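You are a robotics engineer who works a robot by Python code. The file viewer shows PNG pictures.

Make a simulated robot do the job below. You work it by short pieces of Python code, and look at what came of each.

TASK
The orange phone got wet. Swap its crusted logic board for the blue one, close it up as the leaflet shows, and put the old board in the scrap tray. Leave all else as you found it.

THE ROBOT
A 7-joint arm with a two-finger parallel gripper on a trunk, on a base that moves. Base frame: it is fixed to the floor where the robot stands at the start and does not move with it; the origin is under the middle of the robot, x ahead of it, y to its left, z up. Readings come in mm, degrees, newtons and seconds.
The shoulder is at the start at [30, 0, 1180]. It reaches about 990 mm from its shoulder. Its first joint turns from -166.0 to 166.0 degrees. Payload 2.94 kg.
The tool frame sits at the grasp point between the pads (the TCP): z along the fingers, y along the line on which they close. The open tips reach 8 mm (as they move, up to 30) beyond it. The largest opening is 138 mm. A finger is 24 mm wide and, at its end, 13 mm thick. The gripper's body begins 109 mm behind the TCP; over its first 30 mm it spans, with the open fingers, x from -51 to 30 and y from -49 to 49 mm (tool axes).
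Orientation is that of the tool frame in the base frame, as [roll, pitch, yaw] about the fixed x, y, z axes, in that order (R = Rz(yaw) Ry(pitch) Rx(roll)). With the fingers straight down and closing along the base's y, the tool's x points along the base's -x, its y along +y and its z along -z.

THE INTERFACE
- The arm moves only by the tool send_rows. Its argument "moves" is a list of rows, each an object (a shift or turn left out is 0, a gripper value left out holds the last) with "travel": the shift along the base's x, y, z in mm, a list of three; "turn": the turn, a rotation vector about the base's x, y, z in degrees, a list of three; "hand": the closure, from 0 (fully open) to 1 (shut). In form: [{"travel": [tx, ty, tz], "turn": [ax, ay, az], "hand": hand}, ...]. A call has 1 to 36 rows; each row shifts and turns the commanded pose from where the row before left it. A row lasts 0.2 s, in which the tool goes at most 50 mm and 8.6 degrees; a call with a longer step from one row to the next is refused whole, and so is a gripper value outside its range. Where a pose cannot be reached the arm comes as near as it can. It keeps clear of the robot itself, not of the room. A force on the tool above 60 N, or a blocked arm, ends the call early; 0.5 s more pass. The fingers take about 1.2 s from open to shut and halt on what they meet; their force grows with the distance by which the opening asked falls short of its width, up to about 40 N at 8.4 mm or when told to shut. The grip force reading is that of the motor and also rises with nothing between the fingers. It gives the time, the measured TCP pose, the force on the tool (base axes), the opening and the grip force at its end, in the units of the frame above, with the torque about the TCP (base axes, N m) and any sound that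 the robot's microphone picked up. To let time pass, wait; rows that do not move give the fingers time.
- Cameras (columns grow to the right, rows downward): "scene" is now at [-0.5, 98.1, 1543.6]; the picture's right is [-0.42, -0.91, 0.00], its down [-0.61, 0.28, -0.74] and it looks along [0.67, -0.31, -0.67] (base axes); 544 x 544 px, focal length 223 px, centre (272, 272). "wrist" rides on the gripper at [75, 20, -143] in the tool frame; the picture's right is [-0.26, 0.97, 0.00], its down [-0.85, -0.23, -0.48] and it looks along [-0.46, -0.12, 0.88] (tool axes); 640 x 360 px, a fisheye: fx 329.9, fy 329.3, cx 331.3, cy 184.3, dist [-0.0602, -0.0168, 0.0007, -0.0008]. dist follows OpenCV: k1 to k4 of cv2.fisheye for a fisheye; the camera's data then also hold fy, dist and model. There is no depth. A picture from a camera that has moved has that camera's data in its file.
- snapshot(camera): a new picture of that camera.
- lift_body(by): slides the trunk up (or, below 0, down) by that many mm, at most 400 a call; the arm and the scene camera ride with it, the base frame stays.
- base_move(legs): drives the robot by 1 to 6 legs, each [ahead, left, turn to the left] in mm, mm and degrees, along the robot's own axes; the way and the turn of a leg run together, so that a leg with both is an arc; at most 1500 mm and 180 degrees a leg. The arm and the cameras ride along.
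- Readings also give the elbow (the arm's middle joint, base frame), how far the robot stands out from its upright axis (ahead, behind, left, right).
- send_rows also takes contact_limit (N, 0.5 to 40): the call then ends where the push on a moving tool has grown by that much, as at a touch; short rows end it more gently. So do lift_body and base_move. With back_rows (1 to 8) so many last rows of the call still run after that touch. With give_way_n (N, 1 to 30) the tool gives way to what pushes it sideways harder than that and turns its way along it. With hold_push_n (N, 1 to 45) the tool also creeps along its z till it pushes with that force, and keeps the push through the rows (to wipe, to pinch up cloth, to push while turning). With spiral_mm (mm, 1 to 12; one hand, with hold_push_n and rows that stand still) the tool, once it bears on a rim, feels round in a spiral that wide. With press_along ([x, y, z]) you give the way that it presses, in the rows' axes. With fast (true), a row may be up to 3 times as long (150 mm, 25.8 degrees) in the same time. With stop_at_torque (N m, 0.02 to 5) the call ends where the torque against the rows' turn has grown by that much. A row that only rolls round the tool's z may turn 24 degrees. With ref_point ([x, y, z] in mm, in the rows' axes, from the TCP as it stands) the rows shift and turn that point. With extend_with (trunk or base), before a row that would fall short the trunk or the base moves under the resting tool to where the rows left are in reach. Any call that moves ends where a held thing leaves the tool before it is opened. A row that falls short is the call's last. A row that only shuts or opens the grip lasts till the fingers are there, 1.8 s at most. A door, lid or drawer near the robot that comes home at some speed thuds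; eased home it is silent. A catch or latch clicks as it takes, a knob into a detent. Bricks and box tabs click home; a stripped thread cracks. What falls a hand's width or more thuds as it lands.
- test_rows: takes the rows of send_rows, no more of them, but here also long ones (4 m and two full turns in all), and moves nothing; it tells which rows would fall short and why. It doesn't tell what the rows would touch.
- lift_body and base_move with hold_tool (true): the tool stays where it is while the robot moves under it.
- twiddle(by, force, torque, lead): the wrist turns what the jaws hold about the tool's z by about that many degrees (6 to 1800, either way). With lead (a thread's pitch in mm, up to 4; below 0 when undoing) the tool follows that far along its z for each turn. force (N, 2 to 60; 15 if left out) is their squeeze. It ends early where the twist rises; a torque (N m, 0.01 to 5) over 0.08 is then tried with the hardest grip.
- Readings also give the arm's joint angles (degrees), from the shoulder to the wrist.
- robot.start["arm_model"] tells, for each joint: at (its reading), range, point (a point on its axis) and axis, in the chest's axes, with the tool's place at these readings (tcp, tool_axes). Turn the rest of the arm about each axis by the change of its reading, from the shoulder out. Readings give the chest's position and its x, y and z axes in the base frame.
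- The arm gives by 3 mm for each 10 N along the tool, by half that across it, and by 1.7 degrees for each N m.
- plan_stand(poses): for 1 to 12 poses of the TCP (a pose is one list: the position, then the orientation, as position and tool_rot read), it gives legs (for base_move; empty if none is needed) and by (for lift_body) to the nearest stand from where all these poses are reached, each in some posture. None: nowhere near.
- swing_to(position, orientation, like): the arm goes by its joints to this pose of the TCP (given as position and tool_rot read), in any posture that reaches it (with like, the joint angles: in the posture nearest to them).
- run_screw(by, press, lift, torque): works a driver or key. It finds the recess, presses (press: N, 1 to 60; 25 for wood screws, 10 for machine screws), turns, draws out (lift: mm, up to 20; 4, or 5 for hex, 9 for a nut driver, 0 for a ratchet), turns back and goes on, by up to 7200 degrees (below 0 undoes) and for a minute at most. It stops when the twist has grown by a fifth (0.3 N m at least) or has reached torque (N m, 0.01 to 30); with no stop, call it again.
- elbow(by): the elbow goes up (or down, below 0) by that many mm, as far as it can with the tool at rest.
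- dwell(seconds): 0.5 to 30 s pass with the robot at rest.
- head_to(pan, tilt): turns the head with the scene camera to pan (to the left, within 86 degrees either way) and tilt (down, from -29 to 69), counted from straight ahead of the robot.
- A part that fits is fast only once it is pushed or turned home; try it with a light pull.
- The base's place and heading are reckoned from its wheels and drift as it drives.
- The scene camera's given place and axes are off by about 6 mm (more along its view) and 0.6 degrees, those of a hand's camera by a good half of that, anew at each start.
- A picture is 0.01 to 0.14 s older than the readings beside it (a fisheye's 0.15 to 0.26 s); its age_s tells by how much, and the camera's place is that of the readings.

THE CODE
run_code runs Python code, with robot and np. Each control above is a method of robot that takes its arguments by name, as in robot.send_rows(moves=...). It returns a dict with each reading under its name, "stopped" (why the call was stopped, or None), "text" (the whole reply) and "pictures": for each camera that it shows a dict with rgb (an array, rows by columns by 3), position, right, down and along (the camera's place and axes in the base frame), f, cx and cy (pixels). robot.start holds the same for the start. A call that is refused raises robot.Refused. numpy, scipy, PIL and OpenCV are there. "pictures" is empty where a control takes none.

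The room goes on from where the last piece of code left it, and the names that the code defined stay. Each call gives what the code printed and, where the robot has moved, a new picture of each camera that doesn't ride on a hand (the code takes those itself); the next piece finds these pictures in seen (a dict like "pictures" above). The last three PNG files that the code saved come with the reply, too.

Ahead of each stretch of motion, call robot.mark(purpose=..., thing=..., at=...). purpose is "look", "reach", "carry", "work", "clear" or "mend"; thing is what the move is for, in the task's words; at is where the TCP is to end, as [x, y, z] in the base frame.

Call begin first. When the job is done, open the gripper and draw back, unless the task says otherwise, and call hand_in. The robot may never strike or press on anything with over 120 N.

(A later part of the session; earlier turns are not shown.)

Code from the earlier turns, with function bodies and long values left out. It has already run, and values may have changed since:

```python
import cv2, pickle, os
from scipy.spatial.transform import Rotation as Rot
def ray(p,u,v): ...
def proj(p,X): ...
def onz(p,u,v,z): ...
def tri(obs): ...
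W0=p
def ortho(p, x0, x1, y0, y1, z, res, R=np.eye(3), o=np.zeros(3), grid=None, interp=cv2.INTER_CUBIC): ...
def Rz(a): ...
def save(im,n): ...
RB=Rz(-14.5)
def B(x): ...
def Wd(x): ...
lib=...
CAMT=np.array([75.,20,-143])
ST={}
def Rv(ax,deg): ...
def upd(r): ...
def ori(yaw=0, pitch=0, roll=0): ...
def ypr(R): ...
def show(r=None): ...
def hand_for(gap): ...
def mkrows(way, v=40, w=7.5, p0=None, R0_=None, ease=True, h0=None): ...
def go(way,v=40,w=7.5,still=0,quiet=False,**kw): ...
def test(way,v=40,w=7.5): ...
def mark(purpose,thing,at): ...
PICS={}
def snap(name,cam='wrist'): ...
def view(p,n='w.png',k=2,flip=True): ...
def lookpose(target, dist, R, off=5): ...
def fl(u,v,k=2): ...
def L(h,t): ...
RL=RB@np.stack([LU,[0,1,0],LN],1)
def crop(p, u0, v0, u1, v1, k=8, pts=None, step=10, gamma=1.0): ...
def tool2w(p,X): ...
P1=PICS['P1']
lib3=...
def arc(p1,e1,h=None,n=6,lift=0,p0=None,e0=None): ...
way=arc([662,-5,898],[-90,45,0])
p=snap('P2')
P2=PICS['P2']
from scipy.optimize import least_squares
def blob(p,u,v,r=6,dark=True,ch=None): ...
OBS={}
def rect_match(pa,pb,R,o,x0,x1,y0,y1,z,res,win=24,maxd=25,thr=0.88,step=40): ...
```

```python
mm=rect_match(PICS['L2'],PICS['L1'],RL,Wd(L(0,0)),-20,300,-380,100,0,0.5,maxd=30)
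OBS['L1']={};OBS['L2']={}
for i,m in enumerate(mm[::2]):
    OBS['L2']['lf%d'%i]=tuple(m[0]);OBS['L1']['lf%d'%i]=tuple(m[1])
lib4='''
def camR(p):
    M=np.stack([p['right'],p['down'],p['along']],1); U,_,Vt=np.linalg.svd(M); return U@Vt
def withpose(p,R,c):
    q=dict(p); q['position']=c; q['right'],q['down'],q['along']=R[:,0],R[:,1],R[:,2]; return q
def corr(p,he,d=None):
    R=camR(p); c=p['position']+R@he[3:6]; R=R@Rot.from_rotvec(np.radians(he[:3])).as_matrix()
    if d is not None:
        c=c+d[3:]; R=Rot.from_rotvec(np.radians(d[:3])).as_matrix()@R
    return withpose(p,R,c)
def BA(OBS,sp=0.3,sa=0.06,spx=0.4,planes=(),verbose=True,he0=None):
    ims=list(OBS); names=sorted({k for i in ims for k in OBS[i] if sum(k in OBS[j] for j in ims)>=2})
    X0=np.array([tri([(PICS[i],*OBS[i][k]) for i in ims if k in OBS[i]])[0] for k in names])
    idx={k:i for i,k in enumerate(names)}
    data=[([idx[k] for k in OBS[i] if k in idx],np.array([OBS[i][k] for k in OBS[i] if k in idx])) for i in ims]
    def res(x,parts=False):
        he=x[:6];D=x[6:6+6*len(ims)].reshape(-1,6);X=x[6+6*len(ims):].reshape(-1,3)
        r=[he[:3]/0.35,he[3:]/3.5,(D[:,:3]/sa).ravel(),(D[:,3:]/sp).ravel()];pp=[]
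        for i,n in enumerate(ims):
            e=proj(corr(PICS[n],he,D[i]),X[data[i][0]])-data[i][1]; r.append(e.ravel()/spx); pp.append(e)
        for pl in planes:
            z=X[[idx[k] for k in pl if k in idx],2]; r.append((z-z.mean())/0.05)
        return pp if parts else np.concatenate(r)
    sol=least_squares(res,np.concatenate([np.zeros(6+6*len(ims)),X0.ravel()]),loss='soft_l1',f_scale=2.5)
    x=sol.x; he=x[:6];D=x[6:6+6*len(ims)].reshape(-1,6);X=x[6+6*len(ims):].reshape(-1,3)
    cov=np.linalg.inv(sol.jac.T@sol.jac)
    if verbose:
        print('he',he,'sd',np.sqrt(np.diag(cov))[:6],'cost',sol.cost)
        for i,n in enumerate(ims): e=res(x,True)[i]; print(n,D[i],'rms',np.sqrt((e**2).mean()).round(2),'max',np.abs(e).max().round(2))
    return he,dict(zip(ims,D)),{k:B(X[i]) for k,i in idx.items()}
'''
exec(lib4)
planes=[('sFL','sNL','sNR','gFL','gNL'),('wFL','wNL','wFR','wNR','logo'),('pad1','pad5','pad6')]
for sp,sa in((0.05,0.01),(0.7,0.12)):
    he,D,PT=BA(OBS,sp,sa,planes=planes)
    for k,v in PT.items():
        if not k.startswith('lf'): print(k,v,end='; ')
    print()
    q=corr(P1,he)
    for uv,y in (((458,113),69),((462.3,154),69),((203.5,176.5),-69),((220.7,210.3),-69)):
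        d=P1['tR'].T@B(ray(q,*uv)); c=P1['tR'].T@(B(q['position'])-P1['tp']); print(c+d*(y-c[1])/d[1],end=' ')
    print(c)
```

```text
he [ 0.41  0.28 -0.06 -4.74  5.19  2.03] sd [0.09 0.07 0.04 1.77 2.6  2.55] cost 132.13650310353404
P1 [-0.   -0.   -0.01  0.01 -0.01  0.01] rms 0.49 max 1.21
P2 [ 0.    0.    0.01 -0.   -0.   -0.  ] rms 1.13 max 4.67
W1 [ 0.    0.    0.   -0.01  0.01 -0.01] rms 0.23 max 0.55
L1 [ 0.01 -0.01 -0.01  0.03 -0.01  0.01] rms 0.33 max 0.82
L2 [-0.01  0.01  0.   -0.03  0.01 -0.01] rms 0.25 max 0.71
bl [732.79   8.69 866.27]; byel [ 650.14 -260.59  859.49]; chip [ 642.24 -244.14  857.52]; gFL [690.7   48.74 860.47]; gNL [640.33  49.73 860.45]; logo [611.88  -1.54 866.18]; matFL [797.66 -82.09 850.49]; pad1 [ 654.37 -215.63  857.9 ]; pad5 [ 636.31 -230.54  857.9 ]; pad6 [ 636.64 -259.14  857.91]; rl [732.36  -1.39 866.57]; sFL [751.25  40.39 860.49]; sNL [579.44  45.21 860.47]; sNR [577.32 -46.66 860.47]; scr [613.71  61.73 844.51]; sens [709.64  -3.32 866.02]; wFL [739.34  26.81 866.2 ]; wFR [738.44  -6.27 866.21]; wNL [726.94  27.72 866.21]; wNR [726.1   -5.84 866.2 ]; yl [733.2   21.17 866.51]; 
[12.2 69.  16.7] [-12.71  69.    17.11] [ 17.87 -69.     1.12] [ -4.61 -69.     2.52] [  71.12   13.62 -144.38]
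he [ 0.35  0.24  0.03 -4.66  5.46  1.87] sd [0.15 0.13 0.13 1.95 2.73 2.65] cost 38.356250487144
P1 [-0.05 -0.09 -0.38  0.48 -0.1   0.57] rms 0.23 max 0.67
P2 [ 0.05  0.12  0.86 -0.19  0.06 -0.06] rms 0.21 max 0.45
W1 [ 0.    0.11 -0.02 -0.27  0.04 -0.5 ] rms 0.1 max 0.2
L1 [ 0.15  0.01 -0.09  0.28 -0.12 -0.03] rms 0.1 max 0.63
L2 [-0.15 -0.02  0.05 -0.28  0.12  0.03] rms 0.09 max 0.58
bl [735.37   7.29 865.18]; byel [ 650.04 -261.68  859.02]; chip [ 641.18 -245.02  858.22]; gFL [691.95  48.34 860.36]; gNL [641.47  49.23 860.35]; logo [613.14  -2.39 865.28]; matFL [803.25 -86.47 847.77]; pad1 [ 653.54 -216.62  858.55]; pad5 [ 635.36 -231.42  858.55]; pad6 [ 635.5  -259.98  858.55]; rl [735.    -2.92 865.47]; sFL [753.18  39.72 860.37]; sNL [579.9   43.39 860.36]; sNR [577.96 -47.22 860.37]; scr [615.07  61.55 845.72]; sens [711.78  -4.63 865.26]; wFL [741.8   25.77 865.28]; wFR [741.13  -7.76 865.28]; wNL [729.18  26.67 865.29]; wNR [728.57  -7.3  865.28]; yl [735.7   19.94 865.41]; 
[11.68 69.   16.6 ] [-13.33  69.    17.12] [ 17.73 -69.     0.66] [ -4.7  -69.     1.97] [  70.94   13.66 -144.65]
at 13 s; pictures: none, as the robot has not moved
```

```python
# nominal camera in the tool frame (mean of readings)
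Rs=[PICS[n]['tR'].T@RB.T@camR(PICS[n]) for n in ('P1','P2','L1','L2','W1')]
RC0=Rot.from_matrix(Rs).mean().as_matrix()
print(RC0.T, [PICS[n]['tR'].T@(B(PICS[n]['position'])-PICS[n]['tp']) for n in ('P2',)])
def toolcam(he,p=None):
    q=withpose(p or PICS['P1'],RC0,CAMT.copy()); return corr(q,he)
FOB=[((458,113),1,1),((462.3,154),-1,1),((203.5,176.5),1,-1),((220.7,210.3),-1,-1)]
lib4b=lib4.replace("for pl in planes:","r.append(fres(he))\n        for pl in planes:")
def fres(he):
    q=toolcam(he); return np.concatenate([(proj(q,[sx*11.8,sy*68.95,8])-uv)/0.6 for uv,sx,sy in FOB])
exec(lib4b)
he,D,PT=BA(OBS,1.0,0.3,planes=planes)
print(fres(he)*0.6, toolcam(he)['position'])
for k,v in PT.items():
    if not k.startswith('lf'): print(k,v,end='; ')
q=toolcam(he)
print()
for uv,sx,sy in FOB:
    d=ray(q,*uv);c=q['position'];print(c+d*(sy*68.95-c[1])/d[1],end=' ')
T={n:corr(PICS[n],he,D[n]) for n in D}
save(ortho(T['P1'],570,770,-65,65,PT['logo'][2],0.2,RB,grid=10),'a.png')
# side view: plane t = const
def side(p,n0,n1,z0,z1,t,res):
    ns=np.arange(n1,n0,-res);zs=np.arange(z1,z0,-res);N,Z=np.meshgrid(ns,zs)
    uv=proj(p,np.stack([N,np.full_like(N,t),Z],-1)@RB.T).astype(np.float32)
    im=cv2.remap(p['rgb'],uv[...,0],uv[...,1],cv2.INTER_CUBIC); im=(255*(im/255.)**0.6).astype(np.uint8)
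    for z in np.arange(np.ceil(z0),z1,2): r_=int((z1-z)/res); cv2.line(im,(0,r_),(10,r_),(255,255,0),1);cv2.putText(im,'%d'%z,(12,r_+4),0,0.4,(255,255,0),1)
    return im
save(side(T['P2'],630,705,848,870,36,0.06),'b.png')
```

```text
[[-0.26  0.97 -0.  ]
 [-0.85 -0.23 -0.48]
 [-0.46 -0.12  0.88]] [array([  74.43,   18.14, -142.8 ])]
he [ 0.14  0.35 -0.03 -1.12  7.29  3.1 ] sd [0.2  0.18 0.12 0.64 0.61 0.45] cost 26.794022796363805
P1 [-0.4  -0.01 -0.63  0.26 -1.29  0.58] rms 0.21 max 0.52
P2 [ 0.22 -0.06  0.85 -0.32  1.19 -0.19] rms 0.18 max 0.37
W1 [ 0.06  0.12 -0.31  0.06  0.07 -0.37] rms 0.11 max 0.25
L1 [ 0.19  0.06 -0.16  0.38 -0.13  0.19] rms 0.09 max 0.57
L2 [-0.14 -0.1   0.02 -0.38  0.13 -0.19] rms 0.08 max 0.52
[-0.27 -0.41  0.01  0.03  0.6  -0.46  0.06  1.08] [  67.68   16.86 -143.73]
bl [737.31   7.79 868.25]; byel [ 653.03 -259.41  861.86]; chip [ 644.08 -242.74  861.18]; gFL [694.38  48.33 863.51]; gNL [644.63  49.27 863.5 ]; logo [616.76  -1.43 868.39]; matFL [805.   -85.53 850.86]; pad1 [ 656.44 -214.52  861.48]; pad5 [ 638.33 -229.18  861.48]; pad6 [ 638.41 -257.62  861.48]; rl [736.95  -2.29 868.55]; sFL [754.88  39.76 863.52]; sNL [584.    43.52 863.51]; sNR [582.07 -45.6  863.51]; scr [618.7   61.42 849.19]; sens [713.99  -3.9  868.36]; wFL [743.62  26.03 868.38]; wFR [743.01  -7.07 868.38]; wNL [731.14  26.94 868.39]; wNR [730.59  -6.58 868.38]; yl [737.61  20.27 868.47]; 
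[11.68 68.95  7.64] [-11.78  68.95   8.01] [ 11.95 -68.95   7.16] [-11.38 -68.95   8.51]
at 13 s; pictures: a.png, b.png
```

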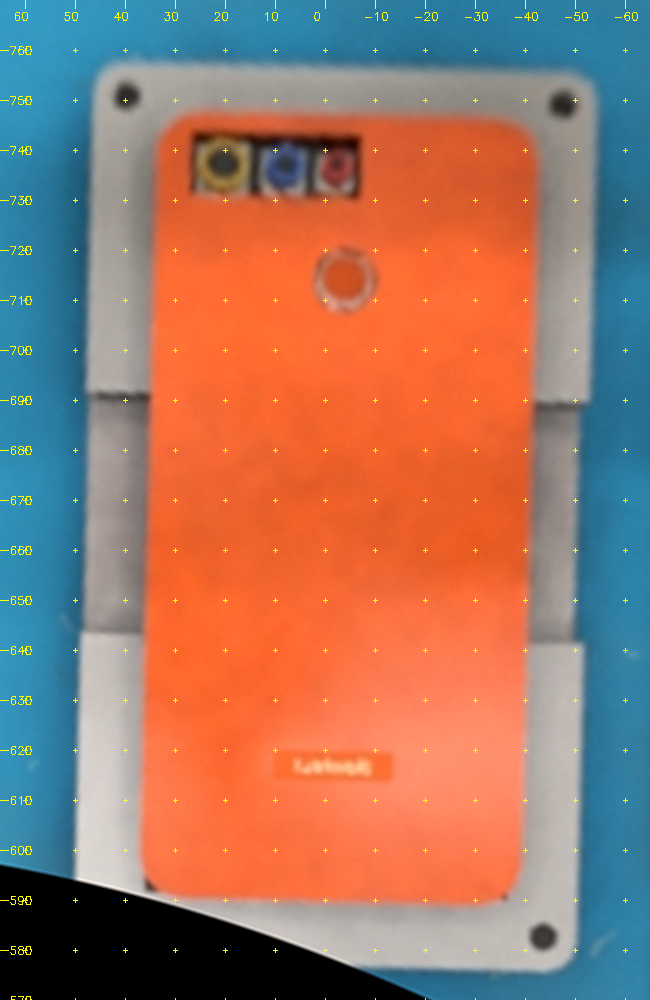

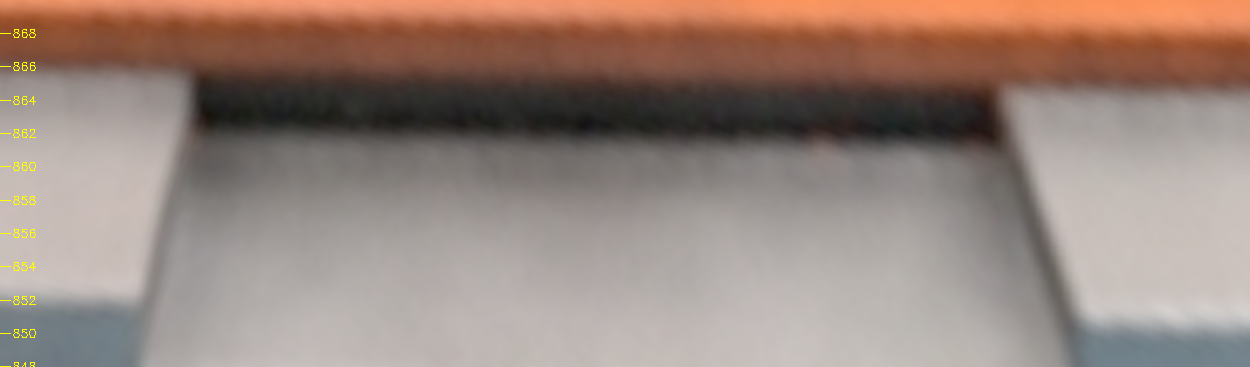

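```python
HE=he.copy()
tgt=[668.5,-1.5,903]
way=arc(tgt,[-0.7,0,0],h=hand_for(90),lift=10)
mark('reach','back cover',[668.5,-1.5,888])
go(way,still=1)
p=snap('C1'); view(p)
print(ST['r']['joint angles'])
save(ortho(corr(p,HE),570,770,-65,65,863.5,0.2,RB,grid=10),'a.png')
```

```text
t 16.7 p [669.61   0.06 903.8 ] ypr [-0.6 -0.2  0.8] F [ 0.12 -0.07  0.1 ] M [-0.03 -0.01  0.  ] gap 90.4 grip 0.2 stop None
    ["joints allow a turn about the tool's z of: [330.0, -50.0]"]
[34.3, 36.3, 39.2, 124.8, 138.1, -33.0, -143.5]
at 17 s; pictures: scene, w.png, a.png
```

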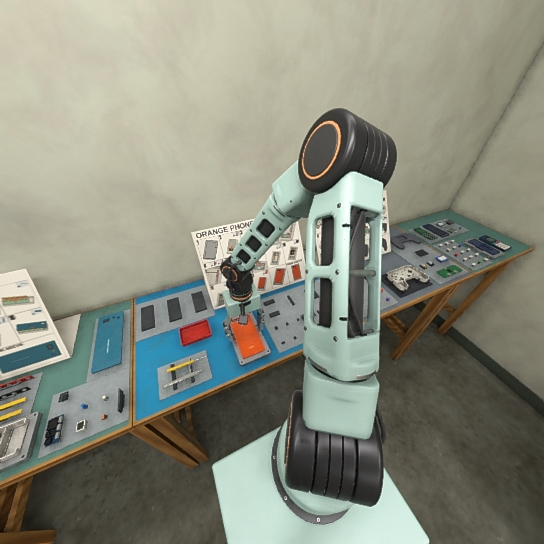

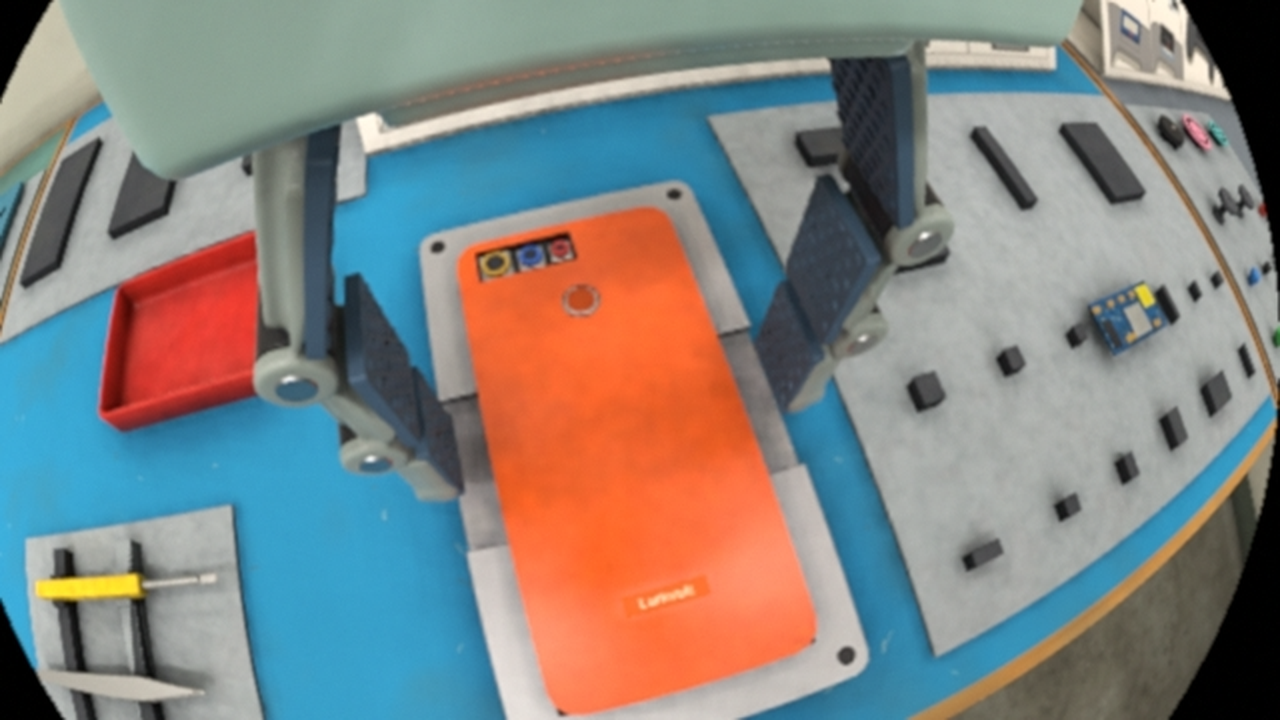

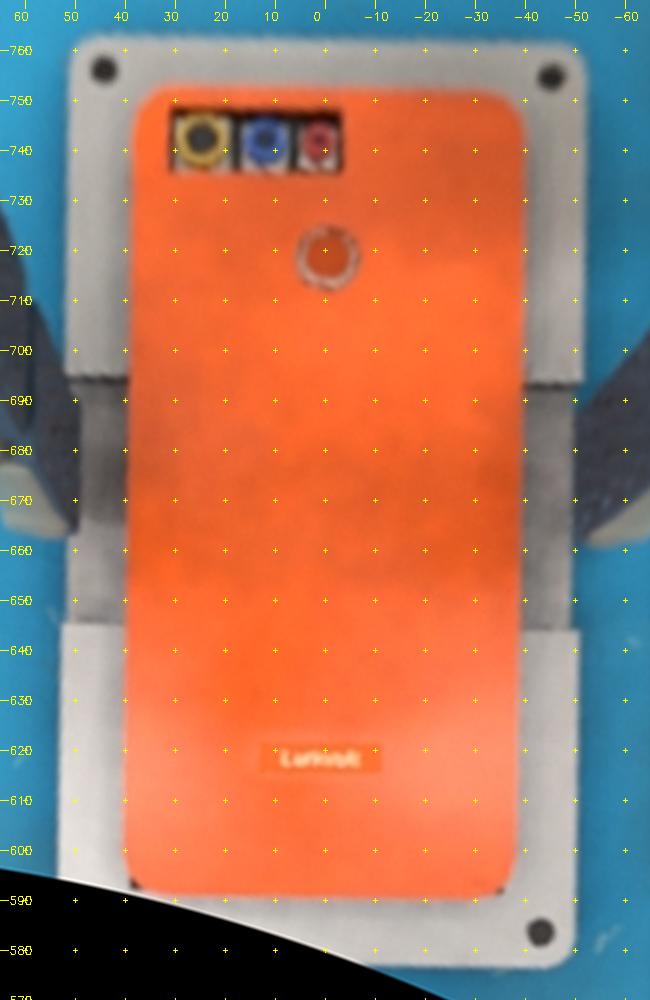

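```python
lib5='''
TC=toolcam(HE); RTC=camR(TC); PTC=TC['position'].copy()
def tcp_of(q):
    R=RB.T@camR(q)@RTC.T; return B(q['position'])-R@PTC,R
def cam_at(p,tp,tR): return withpose(p,RB@tR@RTC,Wd(tp+tR@PTC))
def patch(q,X,half,res):
    n=int(round(half/res)); g=np.arange(-n,n+1)*res
    A,Bq=np.meshgrid(g,g,indexing='ij')
    uv=proj(q,np.stack([X[0]+A,X[1]+Bq,np.full_like(A,X[2])],-1)@RB.T).astype(np.float32)
    ok=(uv[...,0]>1)&(uv[...,0]<638)&(uv[...,1]>0.5)&(uv[...,1]<358)
    if 'f32' not in q: q['f32']=q['rgb'].astype(np.float32)
    return cv2.remap(q['f32'],uv[...,0],uv[...,1],cv2.INTER_CUBIC,borderMode=cv2.BORDER_REPLICATE),ok
def match(ref,q,X,half,srch,res=0.25,Xq=None):
    Xq=X if Xq is None else Xq
    Tm,ok=patch(ref,X,half,res); I,ok2=patch(q,Xq,half+srch,res); m=(I.shape[0]-Tm.shape[0])//2
    if not ok.all() or not ok2[m:-m,m:-m].all(): return None
    Tm=cv2.GaussianBlur(Tm,(0,0),1.0);I=cv2.GaussianBlur(I,(0,0),1.0)
    C=cv2.matchTemplate(I,Tm,cv2.TM_CCOEFF_NORMED); _,mx,_,(j,i)=cv2.minMaxLoc(C)
    if min(i,j)==0 or max(i,j)==2*m: return None
    H=-np.array([[C[i+1,j]-2*mx+C[i-1,j],(C[i+1,j+1]-C[i+1,j-1]-C[i-1,j+1]+C[i-1,j-1])/4],[0,C[i,j+1]-2*mx+C[i,j-1]]],float);H[1,0]=H[0,1]
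    g=np.array([C[i+1,j]-C[i-1,j],C[i,j+1]-C[i,j-1]])/2
    ev=np.linalg.eigvalsh(H)
    if ev[0]<=0: return None
    d=np.clip(np.linalg.solve(H,g),-1,1)
    return (np.array([i,j])+d-m)*res,float(mx),H/ev[1]
def fitpose(q,Xs,uvs,sp=3.,sa=0.7,piv=None,Ws=None,q0=None):
    q0=q0 or q; R=camR(q0);c=q0['position']; piv=Wd(tcp_of(q0)[0])
    def mk(x):
        dR=Rot.from_rotvec(np.radians(x[:3])).as_matrix(); return withpose(q,dR@R,piv+dR@(c-piv)+x[3:])
    Xw=np.array(Xs)@RB.T; uvs=np.array(uvs); w=np.ones(len(Xs)) if Ws is None else np.array(Ws)
    def res(x): return np.concatenate([((proj(mk(x),Xw)-uvs)*w[:,None]/0.25).ravel(),x[:3]/sa,x[3:]/sp])
    sol=least_squares(res,np.zeros(6),loss='cauchy',f_scale=2.0)
    qq=mk(sol.x); sd=np.sqrt(np.diag(np.linalg.inv(sol.jac.T@sol.jac)))
    return qq,np.linalg.norm(proj(qq,Xw)-uvs,axis=1),sd
def locate(p,LM,guess=None,verbose=True,thr=0.85,srch=(7,2,1.25),sa=0.7,sp=3.):
    q0=guess or corr(p,HE); q=q0
    for s_ in srch:
        Xs=[];uvs=[];nm=[]
        for k,(ref,X,half) in LM.items():
            m=match(ref,q,X,half,s_)
            if m is None or m[1]<thr or np.linalg.eigvalsh(m[2])[0]<0.08: continue
            Xs.append(X);uvs.append(proj(q,Wd(X+np.array([*m[0],0]))));nm.append(k)
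        if len(Xs)<2: print('locate: too few marks',nm); return q
        if s_==srch[0]:
            # start from the median shift
            sh=np.median([B(onz(q,*uv,X[2]))-X for uv,X in zip(uvs,Xs)],0); q0=withpose(q0,camR(q0),q0['position']-Wd(sh))
        q,e,sd=fitpose(q,Xs,uvs,q0=q0,sa=sa,sp=sp)
    q['true_p'],q['true_R']=tcp_of(q); q['obs']={k:tuple(u) for k,u,ee in zip(nm,uvs,e) if ee<1.2}
    if verbose: print('true',q['true_p'],ypr(q['true_R']),'| minus read',q['true_p']-p['tp'],ypr(q['true_R'])-ypr(p['tR']),'| n',len(e),'med',np.median(e).round(2),'bad',[k for k,ee in zip(nm,e) if ee>1],'sd',sd)
    return q
def tipz(gap): return 8-78.5+np.sqrt(100**2-(gap/2-7)**2)
def tippts(q,gap,zt=None):
    tp,tR=tcp_of(q); zt=tipz(gap) if zt is None else zt
    return np.array([tp+tR@np.array([sx*11.8,sy*gap/2,zt]) for sy in(1,-1) for sx in(1,-1)])
def bp(q,u,v,z): return B(onz(q,u,v,z))
'''
exec(lib5)
ZJ=863.5
q1=T['P1'];LM={}
for k,uv,z,h in [('sFL',OBS['P1']['sFL'],ZJ,3.8),('sFR',OBS['P1']['sFR'],ZJ,3.8),('sNR',OBS['P1']['sNR'],ZJ,3.8),('gFL',(393.7,157.6),ZJ,3),('gNL',(378.3,82.6),ZJ,3),('gNR',(214.5,125.5),ZJ,3),('gFR',(241,192.6),ZJ,3),('scr',(384.5,34.3),849.2,4),('scr2',(423.5,101),849.2,4),('scr3',(177.5,38.5),849.2,5),('matFL',(265,296),850.6,6),('matNL',(155.5,32.5),850.6,6),('tmat',(503.5,106.5),850.6,6),('bmat',(435,262),850.6,6),('r1',(158,160),858.5,9),('r2',(119,174),858.5,9),('r3',(131,83),858.5,11),('r4',(93,104),858.5,9),('r5',(66,122),858.5,11)]:
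    LM[k]=(q1,bp(q1,*uv,z),h)
LMC={k:(q1,PT[k],h) for k,h in(('sens',8),('yl',6),('rl',5),('logo',9))}
C1=locate(PICS['C1'],{**LM,**LMC});T['C1']=C1
print(list(C1['obs']))
pts=proj(C1,tippts(C1,90.4)@RB.T);print(pts,tipz(90.4))
save(np.hstack([crop(C1,395,100,445,170,10,pts,gamma=0.7),crop(C1,225,140,275,210,10,pts,gamma=0.7)]),'a.png')
```

```text
true [667.82  -2.39 903.84] [-1.31 -0.01  0.31] | minus read [-1.79 -2.45  0.04] [-0.71  0.19 -0.49] | n 23 med 0.16 bad [] sd [0.07 0.07 0.03 0.09 0.08 0.1 ]
['sFL', 'sFR', 'sNR', 'gFL', 'gNL', 'gNR', 'gFR', 'scr', 'scr2', 'scr3', 'matFL', 'matNL', 'tmat', 'bmat', 'r1', 'r2', 'r3', 'r4', 'r5', 'sens', 'yl', 'rl', 'logo']
[[407.98 114.1 ]
 [415.03 153.44]
 [247.77 154.67]
 [262.03 190.29]] 21.916232340428166
at 17 s; pictures: a.png
```

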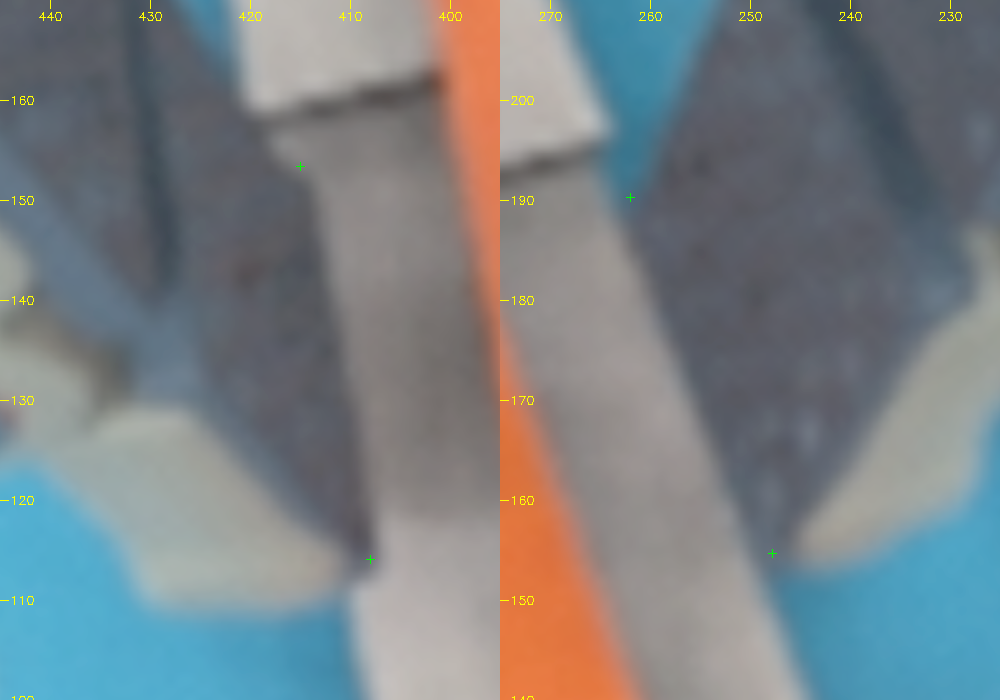

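```python
lib6='''
CMD={}
def setcmd(q):
    CMD['p']=q['true_p'].copy();CMD['R']=q['true_R'].copy();CMD['dp']=q['true_p']-q['tp'];CMD['dR']=q['true_R']@q['tR'].T
def rows_to(way,v=40,w=7.5,ease=True): return mkrows(way,v,w,p0=CMD['p'],R0_=CMD['R'],ease=ease)
def run(rows,quiet=False,**kw):
    while rows:
        part=rows[:36]; r=upd(robot.send_rows(moves=part,**kw)); rows=rows[36:]
        if r['stopped']:
            CMD['p']=ST['p']+CMD['dp'];CMD['R']=CMD['dR']@ST['R']; break
        for row in part:
            CMD['p']=CMD['p']+B(row.get('travel',[0,0,0])); CMD['R']=Rot.from_rotvec(np.radians(B(row.get('turn',[0,0,0])))).as_matrix()@CMD['R']
    if not quiet: show(r); print('    cmd',CMD['p'],ypr(CMD['R']),'est',ST['p']+CMD['dp'])
    return r
def mv(way,v=40,w=7.5,still=1,ease=True,**kw): return run(rows_to(way,v,w,ease)+[{} for _ in range(still)],**kw)
def dz(d,n=1,**k): return [dict(travel=[0,0,d/n],**k) for _ in range(n)]
def here(name,LMs,set_=True,guess='cmd',**kw):
    p=snap(name)
    g=cam_at(p,ST['p']+CMD['dp'],CMD['dR']@ST['R']) if guess=='cmd' else None
    q=locate(p,LMs,guess=g,**kw); T[name]=q
    if set_ and 'true_p' in q: setcmd(q)
    return q
def carc(p1,e1,h=None,n=6,lift=0): return arc(p1,e1,h,n,lift,p0=CMD['p'],e0=ypr(CMD['R']))
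'''
exec(lib6); setcmd(C1)
rows=rows_to([([668.5,-2.5,890],ori(-1.3),hand_for(85))],v=5)+dz(-9,12)
r=run(rows,contact_limit=3)
q=here('C2',{**LM,**LMC}); view(q)
```

```text
t 19.1 p [669.94  -0.79 885.7 ] ypr [-0.6 -0.  -0.1] F [-0.24  0.14  1.6 ] M [ 0.03 -0.    0.01] gap 85.0 grip 0.0 stop stopped in row 9: the force on the tool changed by as much as was asked; the commanded pose now lies on the row's line, as far along as the tool got
    ["joints allow a turn about the tool's z of: [330.0, -50.0]", "stopped in row 9: the force on the tool changed by as much as was asked; the commanded pose now lies on the row's line, as far along as the tool got"]
    cmd [668.14  -3.24 885.74] [-1.31  0.19 -0.59] est [668.14  -3.24 885.74]
true [669.33  -3.04 886.32] [-1.36  0.15 -0.4 ] | minus read [-0.61 -2.25  0.62] [-0.76  0.15 -0.3 ] | n 20 med 0.1 bad [] sd [0.06 0.07 0.03 0.08 0.07 0.1 ]
at 19 s; pictures: scene, w.png
```

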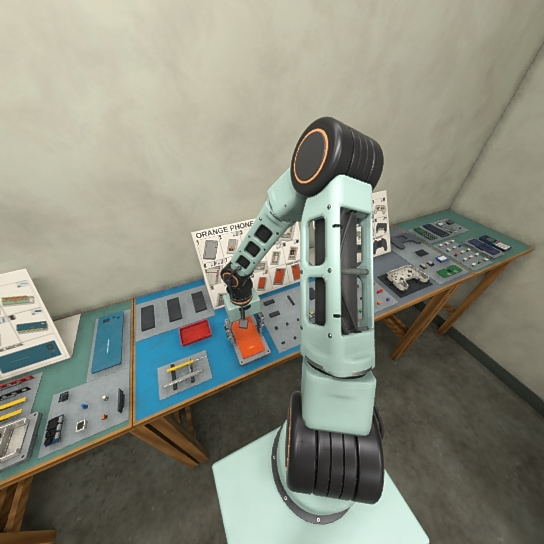

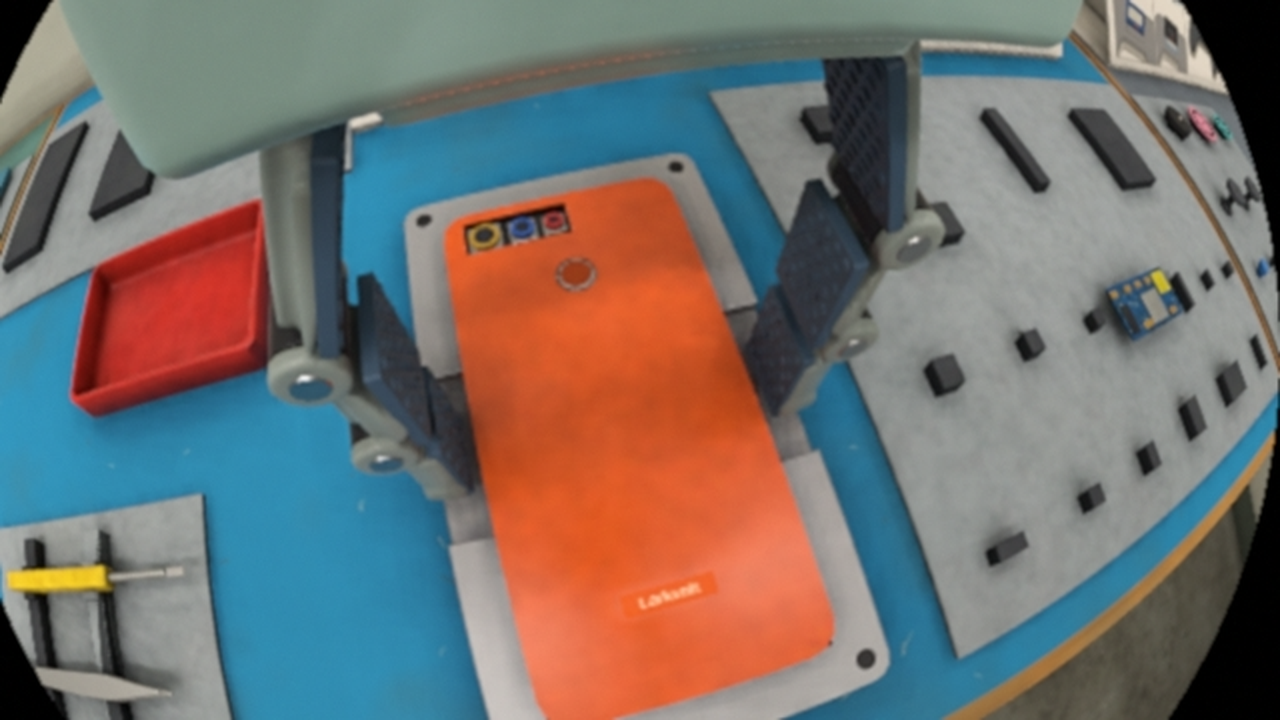

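```python
C2=T['C2']
pts=np.vstack([proj(C2,tippts(C2,85,z)@RB.T) for z in(23,26.7)]);print(pts)
save(np.hstack([crop(C2,390,100,440,170,10,pts,gamma=0.7),crop(C2,230,140,280,210,10,pts,gamma=0.7)]),'a.png')
print(tippts(C2,85,26.7))
```

```text
[[402.76 114.6 ]
 [410.04 153.75]
 [252.52 152.68]
 [266.55 188.35]
 [401.35 112.72]
 [408.62 151.23]
 [253.87 150.17]
 [267.56 185.35]]
[[658.6   39.54 859.3 ]
 [682.2   38.98 859.36]
 [656.59 -45.44 859.89]
 [680.18 -45.99 859.95]]
at 19 s; pictures: a.png
```

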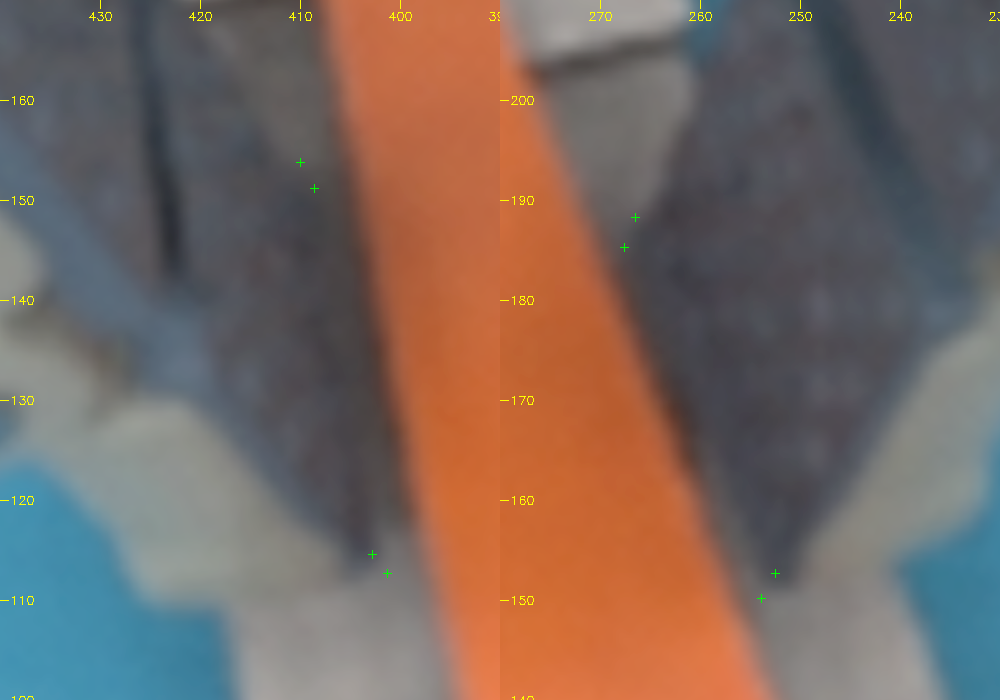

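```python
rows=rows_to([([668.5,-2.5,891.6],ori(-1.3))],v=3)+[{'hand':hand_for(70)},{},{}]
r=run(rows)
q=here('C3',{**LM,**LMC}); view(q)
```

```text
t 20.9 p [668.99  -0.31 891.7 ] ypr [-0.8 -0.3  0.6] F [-1.01 -3.67  0.4 ] M [-0.01  0.01 -0.01] gap 76.6 grip 23.6 stop None
    ['mean force: [-1.15, -2.11, 0.14]', "joints allow a turn about the tool's z of: [330.0, -50.0]", 'heard: pop']
    cmd [668.5  -2.5 891.6] [-1.3 -0.   0. ] est [668.38  -2.56 892.32]
true [667.12  -2.81 891.75] [-1.37 -0.06  0.27] | minus read [-1.86 -2.5   0.05] [-0.57  0.24 -0.33] | n 20 med 0.15 bad [] sd [0.06 0.07 0.03 0.08 0.07 0.1 ]
at 21 s; pictures: scene, w.png
```

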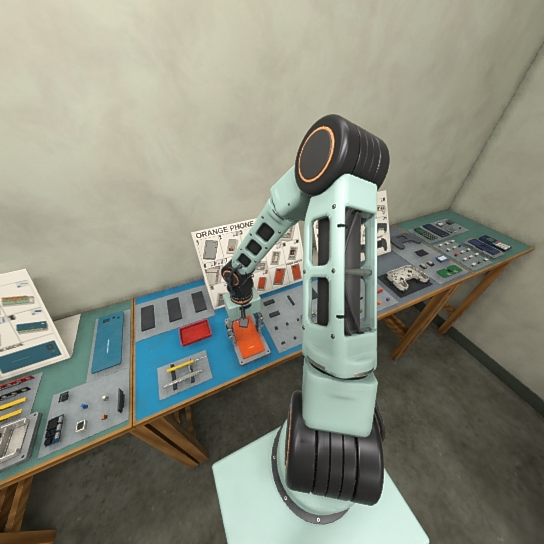

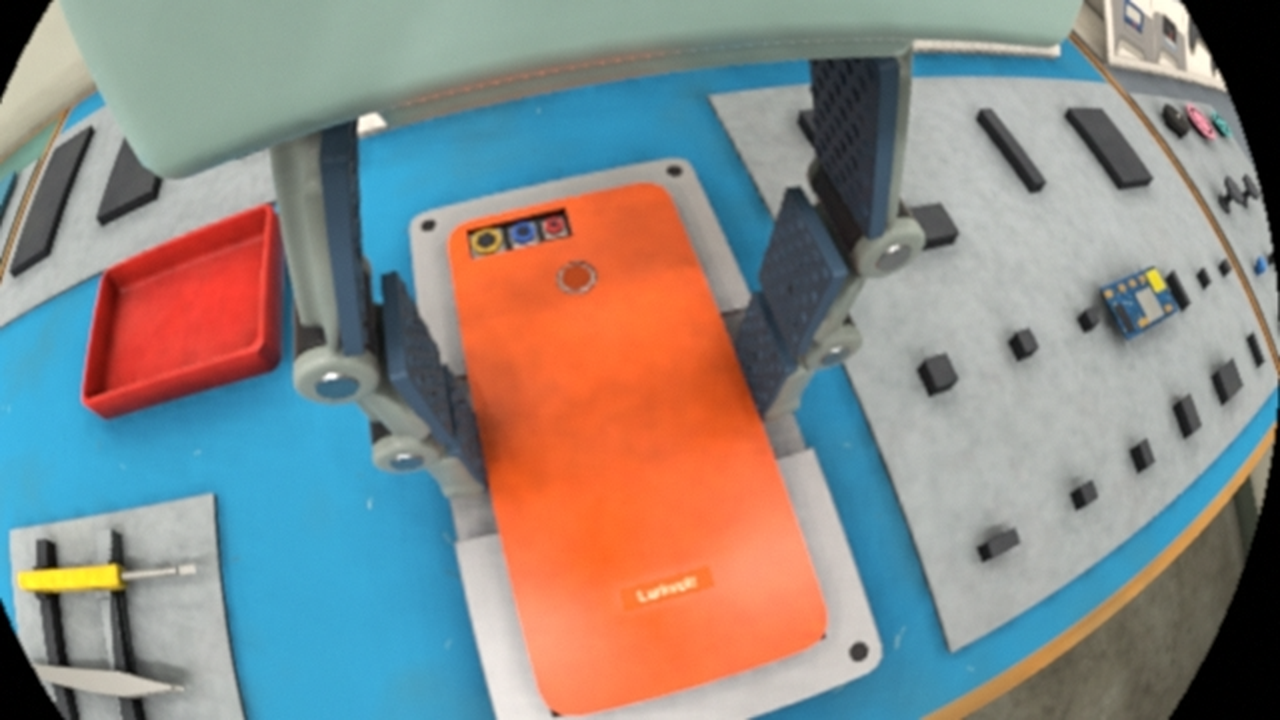

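```python
mark('work','back cover',[667,-2.8,907])
r=run(dz(6,6)+dz(10,3),contact_limit=20)
q=here('C4',LM); view(q)
```

```text
t 23.2 p [669.16   1.8  906.8 ] ypr [-0.8 -0.3  0.6] F [ 0.17 -0.27 -0.3 ] M [-0.01  0.02 -0.05] gap 76.6 grip 23.6 stop None
    ["joints allow a turn about the tool's z of: [330.0, -50.0]"]
    cmd [667.12  -2.81 907.75] [-1.37 -0.06  0.27] est [667.3   -0.7  906.85]
true [668.02  -1.37 906.8 ] [-1.38 -0.05  0.33] | minus read [-1.15 -3.17 -0.  ] [-0.58  0.25 -0.27] | n 15 med 0.18 bad ['bmat'] sd [0.08 0.09 0.03 0.12 0.12 0.14]
at 23 s; pictures: scene, w.png
```

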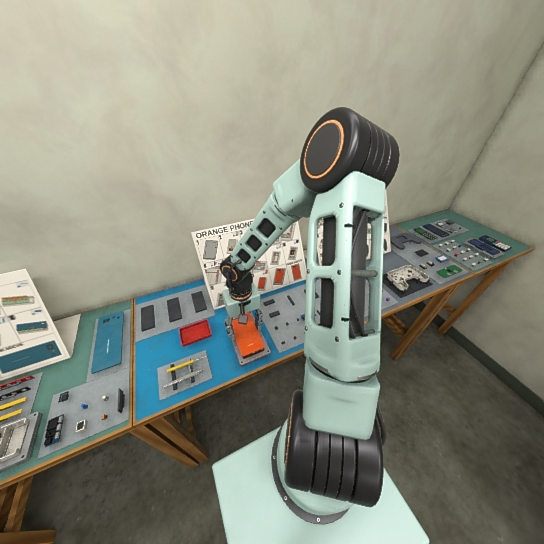

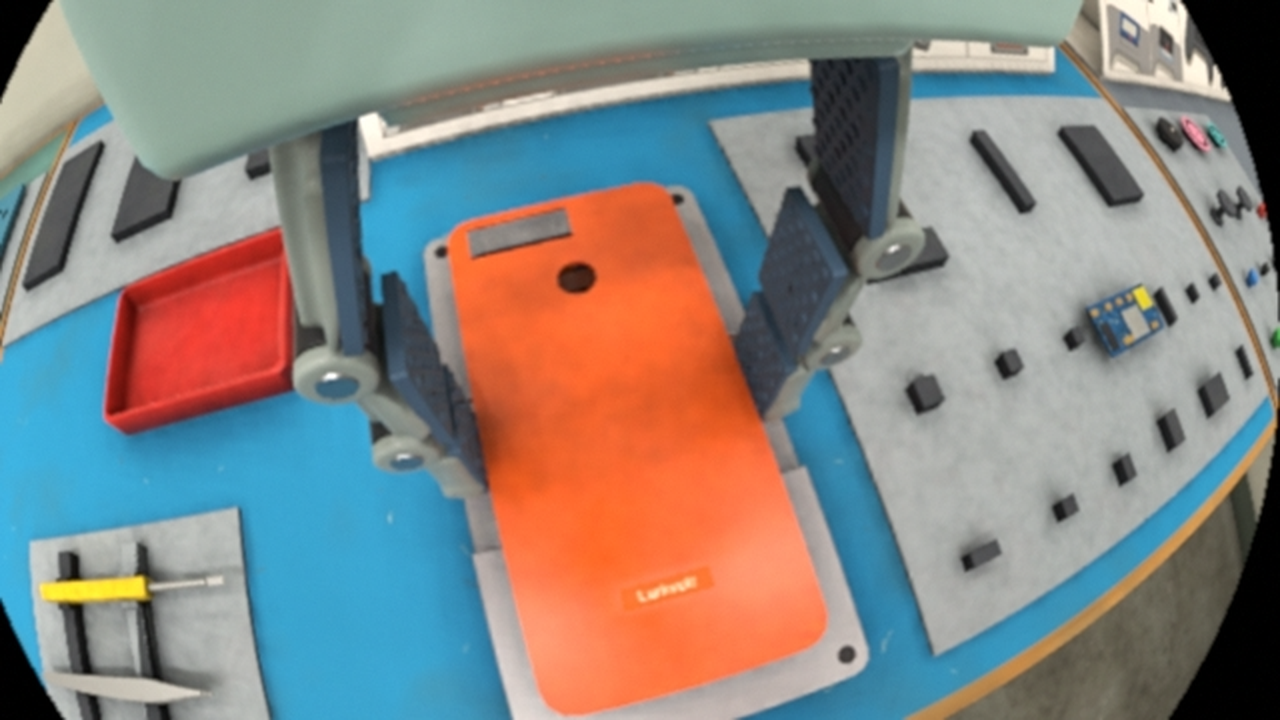

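```python
a=ortho(T['C4'],780,1000,60,360,858.5,0.5,RB,grid=20); b=ortho(T['L2'],780,1000,60,360,858.5,0.5,RB,grid=20)
save(np.hstack([a,b]),'a.png')
a=ortho(T['C1'],560,810,-390,-70,858.5,0.45,RB,grid=20); b=ortho(T['W1'],560,810,-390,-70,858.5,0.45,RB,grid=20)
save(np.hstack([a,b]),'b.png')
```

```text
at 23 s; pictures: a.png, b.png
```

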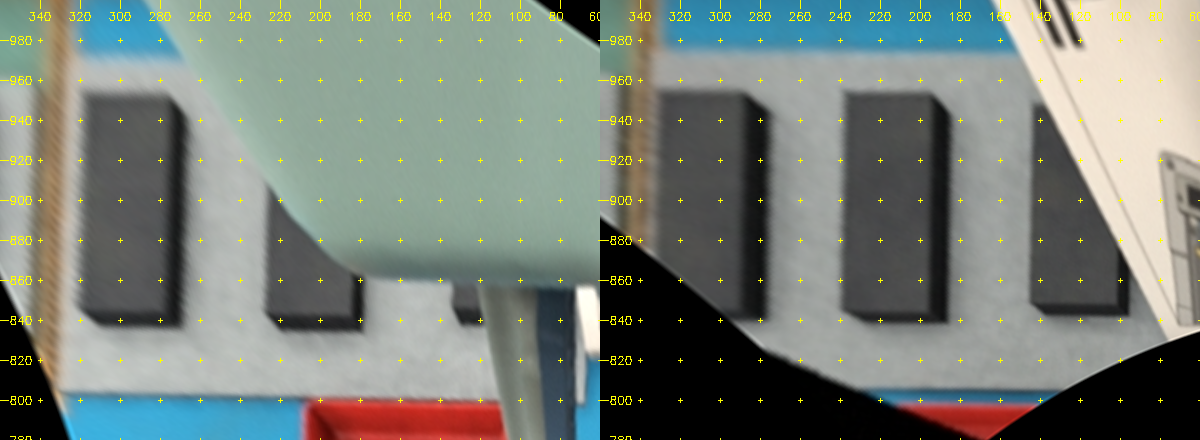

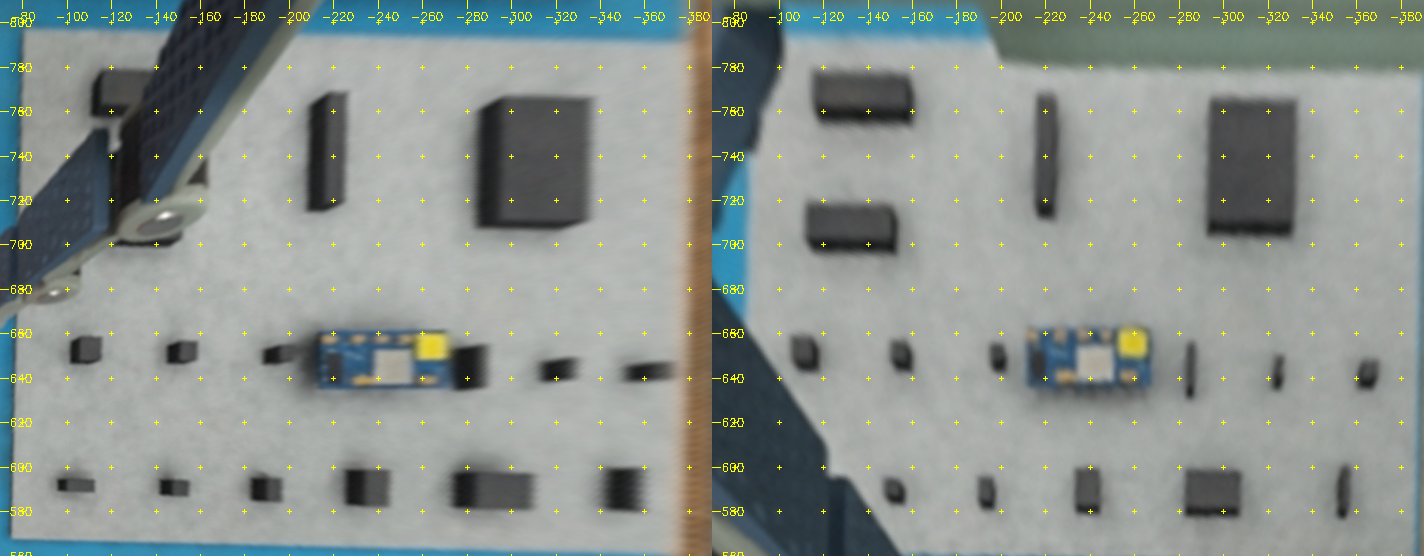

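```python
def spline(pts,R=None,h=None,n=24,Rs=None):
    # smooth path from the commanded pose through control points (Bezier); orientation in yaw-pitch-roll
    from scipy.special import comb
    P=np.array([CMD['p']]+[list(x) for x in pts],float); k=len(P)-1; e0=ypr(CMD['R']); e1=e0 if R is None else np.array(R,float); out=[]
    for u in np.linspace(0,1,n+1)[1:]:
        b=np.array([comb(k,i)*u**i*(1-u)**(k-i) for i in range(k+1)]); s_=np.clip((u-0.08)/0.8,0,1)
        out.append((b@P,ori(*(e0+(e1-e0)*s_)),h if u>0.15 else None))
    return out
lib=lib.replace("a/w,0.2)","a/w,0.2 if len(way)<8 else 1e-3)"); _ST,_PI=ST,PICS; exec(lib); ST,PICS=_ST,_PI
way=spline([[668,10,950],[690,210,945],[890,208,950],[897,208,897]],R=[-1.0,0,0])
rows=rows_to(way,v=38)
print(len(rows),robot.test_rows(moves=rows+dz(-16))['text'])
mark('carry','back cover',[897,208,884])
r=run(rows+[{}])
p=snap('C5'); view(p); print(r['joint angles'])
```

```text
11 every row is in reach
t 25.9 p [895.8  211.42 898.8 ] ypr [-0.1 -0.1  0.6] F [0.17 0.15 0.2 ] M [ 0.01  0.01 -0.01] gap 76.6 grip 23.3 stop None
    ["joints allow a turn about the tool's z of: [320.0, -30.0]"]
    cmd [897. 208. 897.] [-1. -0.  0.] est [894.65 208.26 898.8 ]
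[-0.5, 67.6, 39.6, 59.1, 140.1, -65.3, -142.7]
at 26 s; pictures: scene, w.png
```

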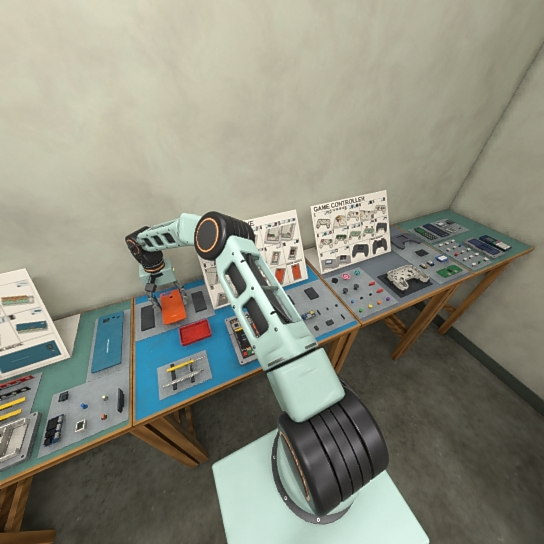

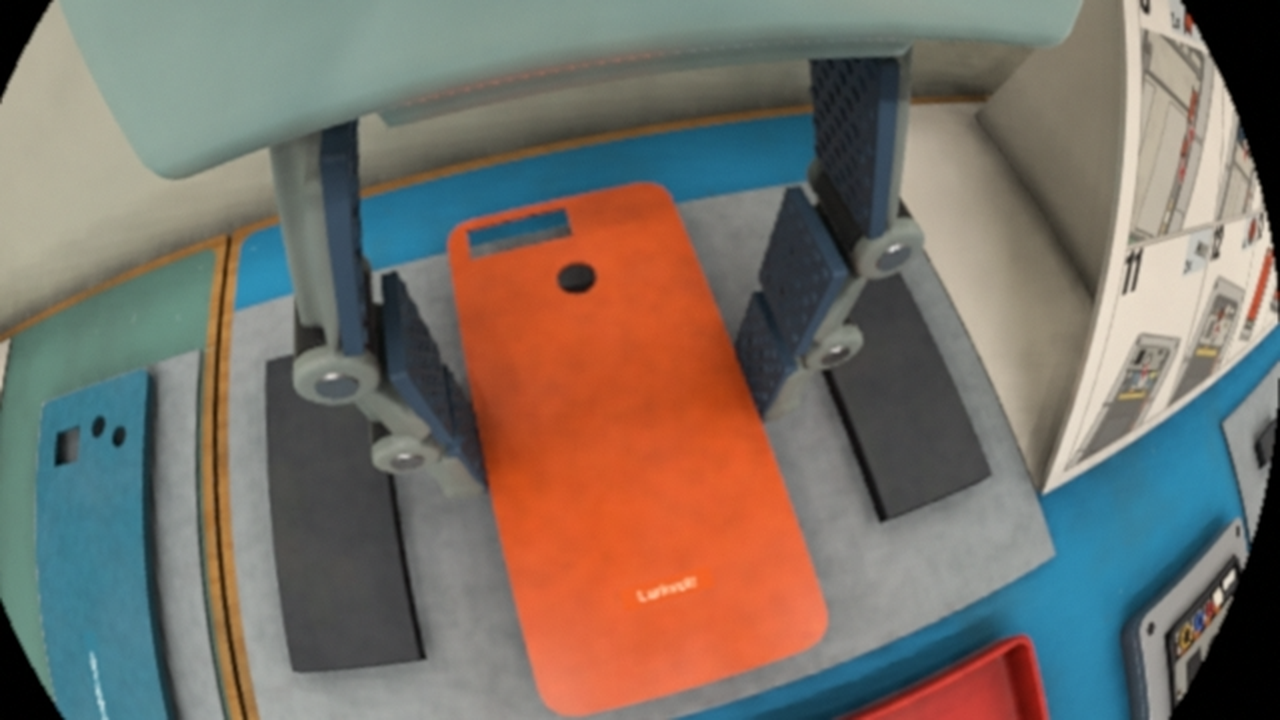

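```python
g=cam_at(p,ST['p']+CMD['dp'],CMD['dR']@ST['R']);T['C5']=g
for uv in [fl(292,670),fl(420,660),fl(266,360),fl(884,520),fl(990,475)]: print(bp(g,*uv,858.5))
print(tcp_of(g)[0])
```

```text
[844.02 324.45 858.5 ]
[842.18 280.87 858.5 ]
[953.65 322.46 858.5 ]
[844.47 138.73 858.5 ]
[843.77  94.79 858.5 ]
[894.65 208.26 898.8 ]
at 26 s; pictures: none, as the robot has not moved
```

```python
CMD['p']=ST['p']+CMD['dp']
r=run(rows_to([([896,209.5,888.5],None)],v=5)+dz(-11,11),contact_limit=2.5)
p=snap('C6'); view(p)
```

```text
t 28.5 p [898.27 209.07 884.5 ] ypr [-0.2 -0.3 -0.1] F [-0.2   0.77  1.1 ] M [-0.   -0.06 -0.02] gap 76.6 grip 23.9 stop stopped in row 11: the force on the tool changed by as much as was asked; the commanded pose now lies on the row's line, as far along as the tool got
    ["joints allow a turn about the tool's z of: [320.0, -30.0]", "stopped in row 11: the force on the tool changed by as much as was asked; the commanded pose now lies on the row's line, as far along as the tool got"]
    cmd [897.12 205.9  884.5 ] [-0.78 -0.05 -0.37] est [897.12 205.9  884.5 ]
at 29 s; pictures: scene, w.png
```

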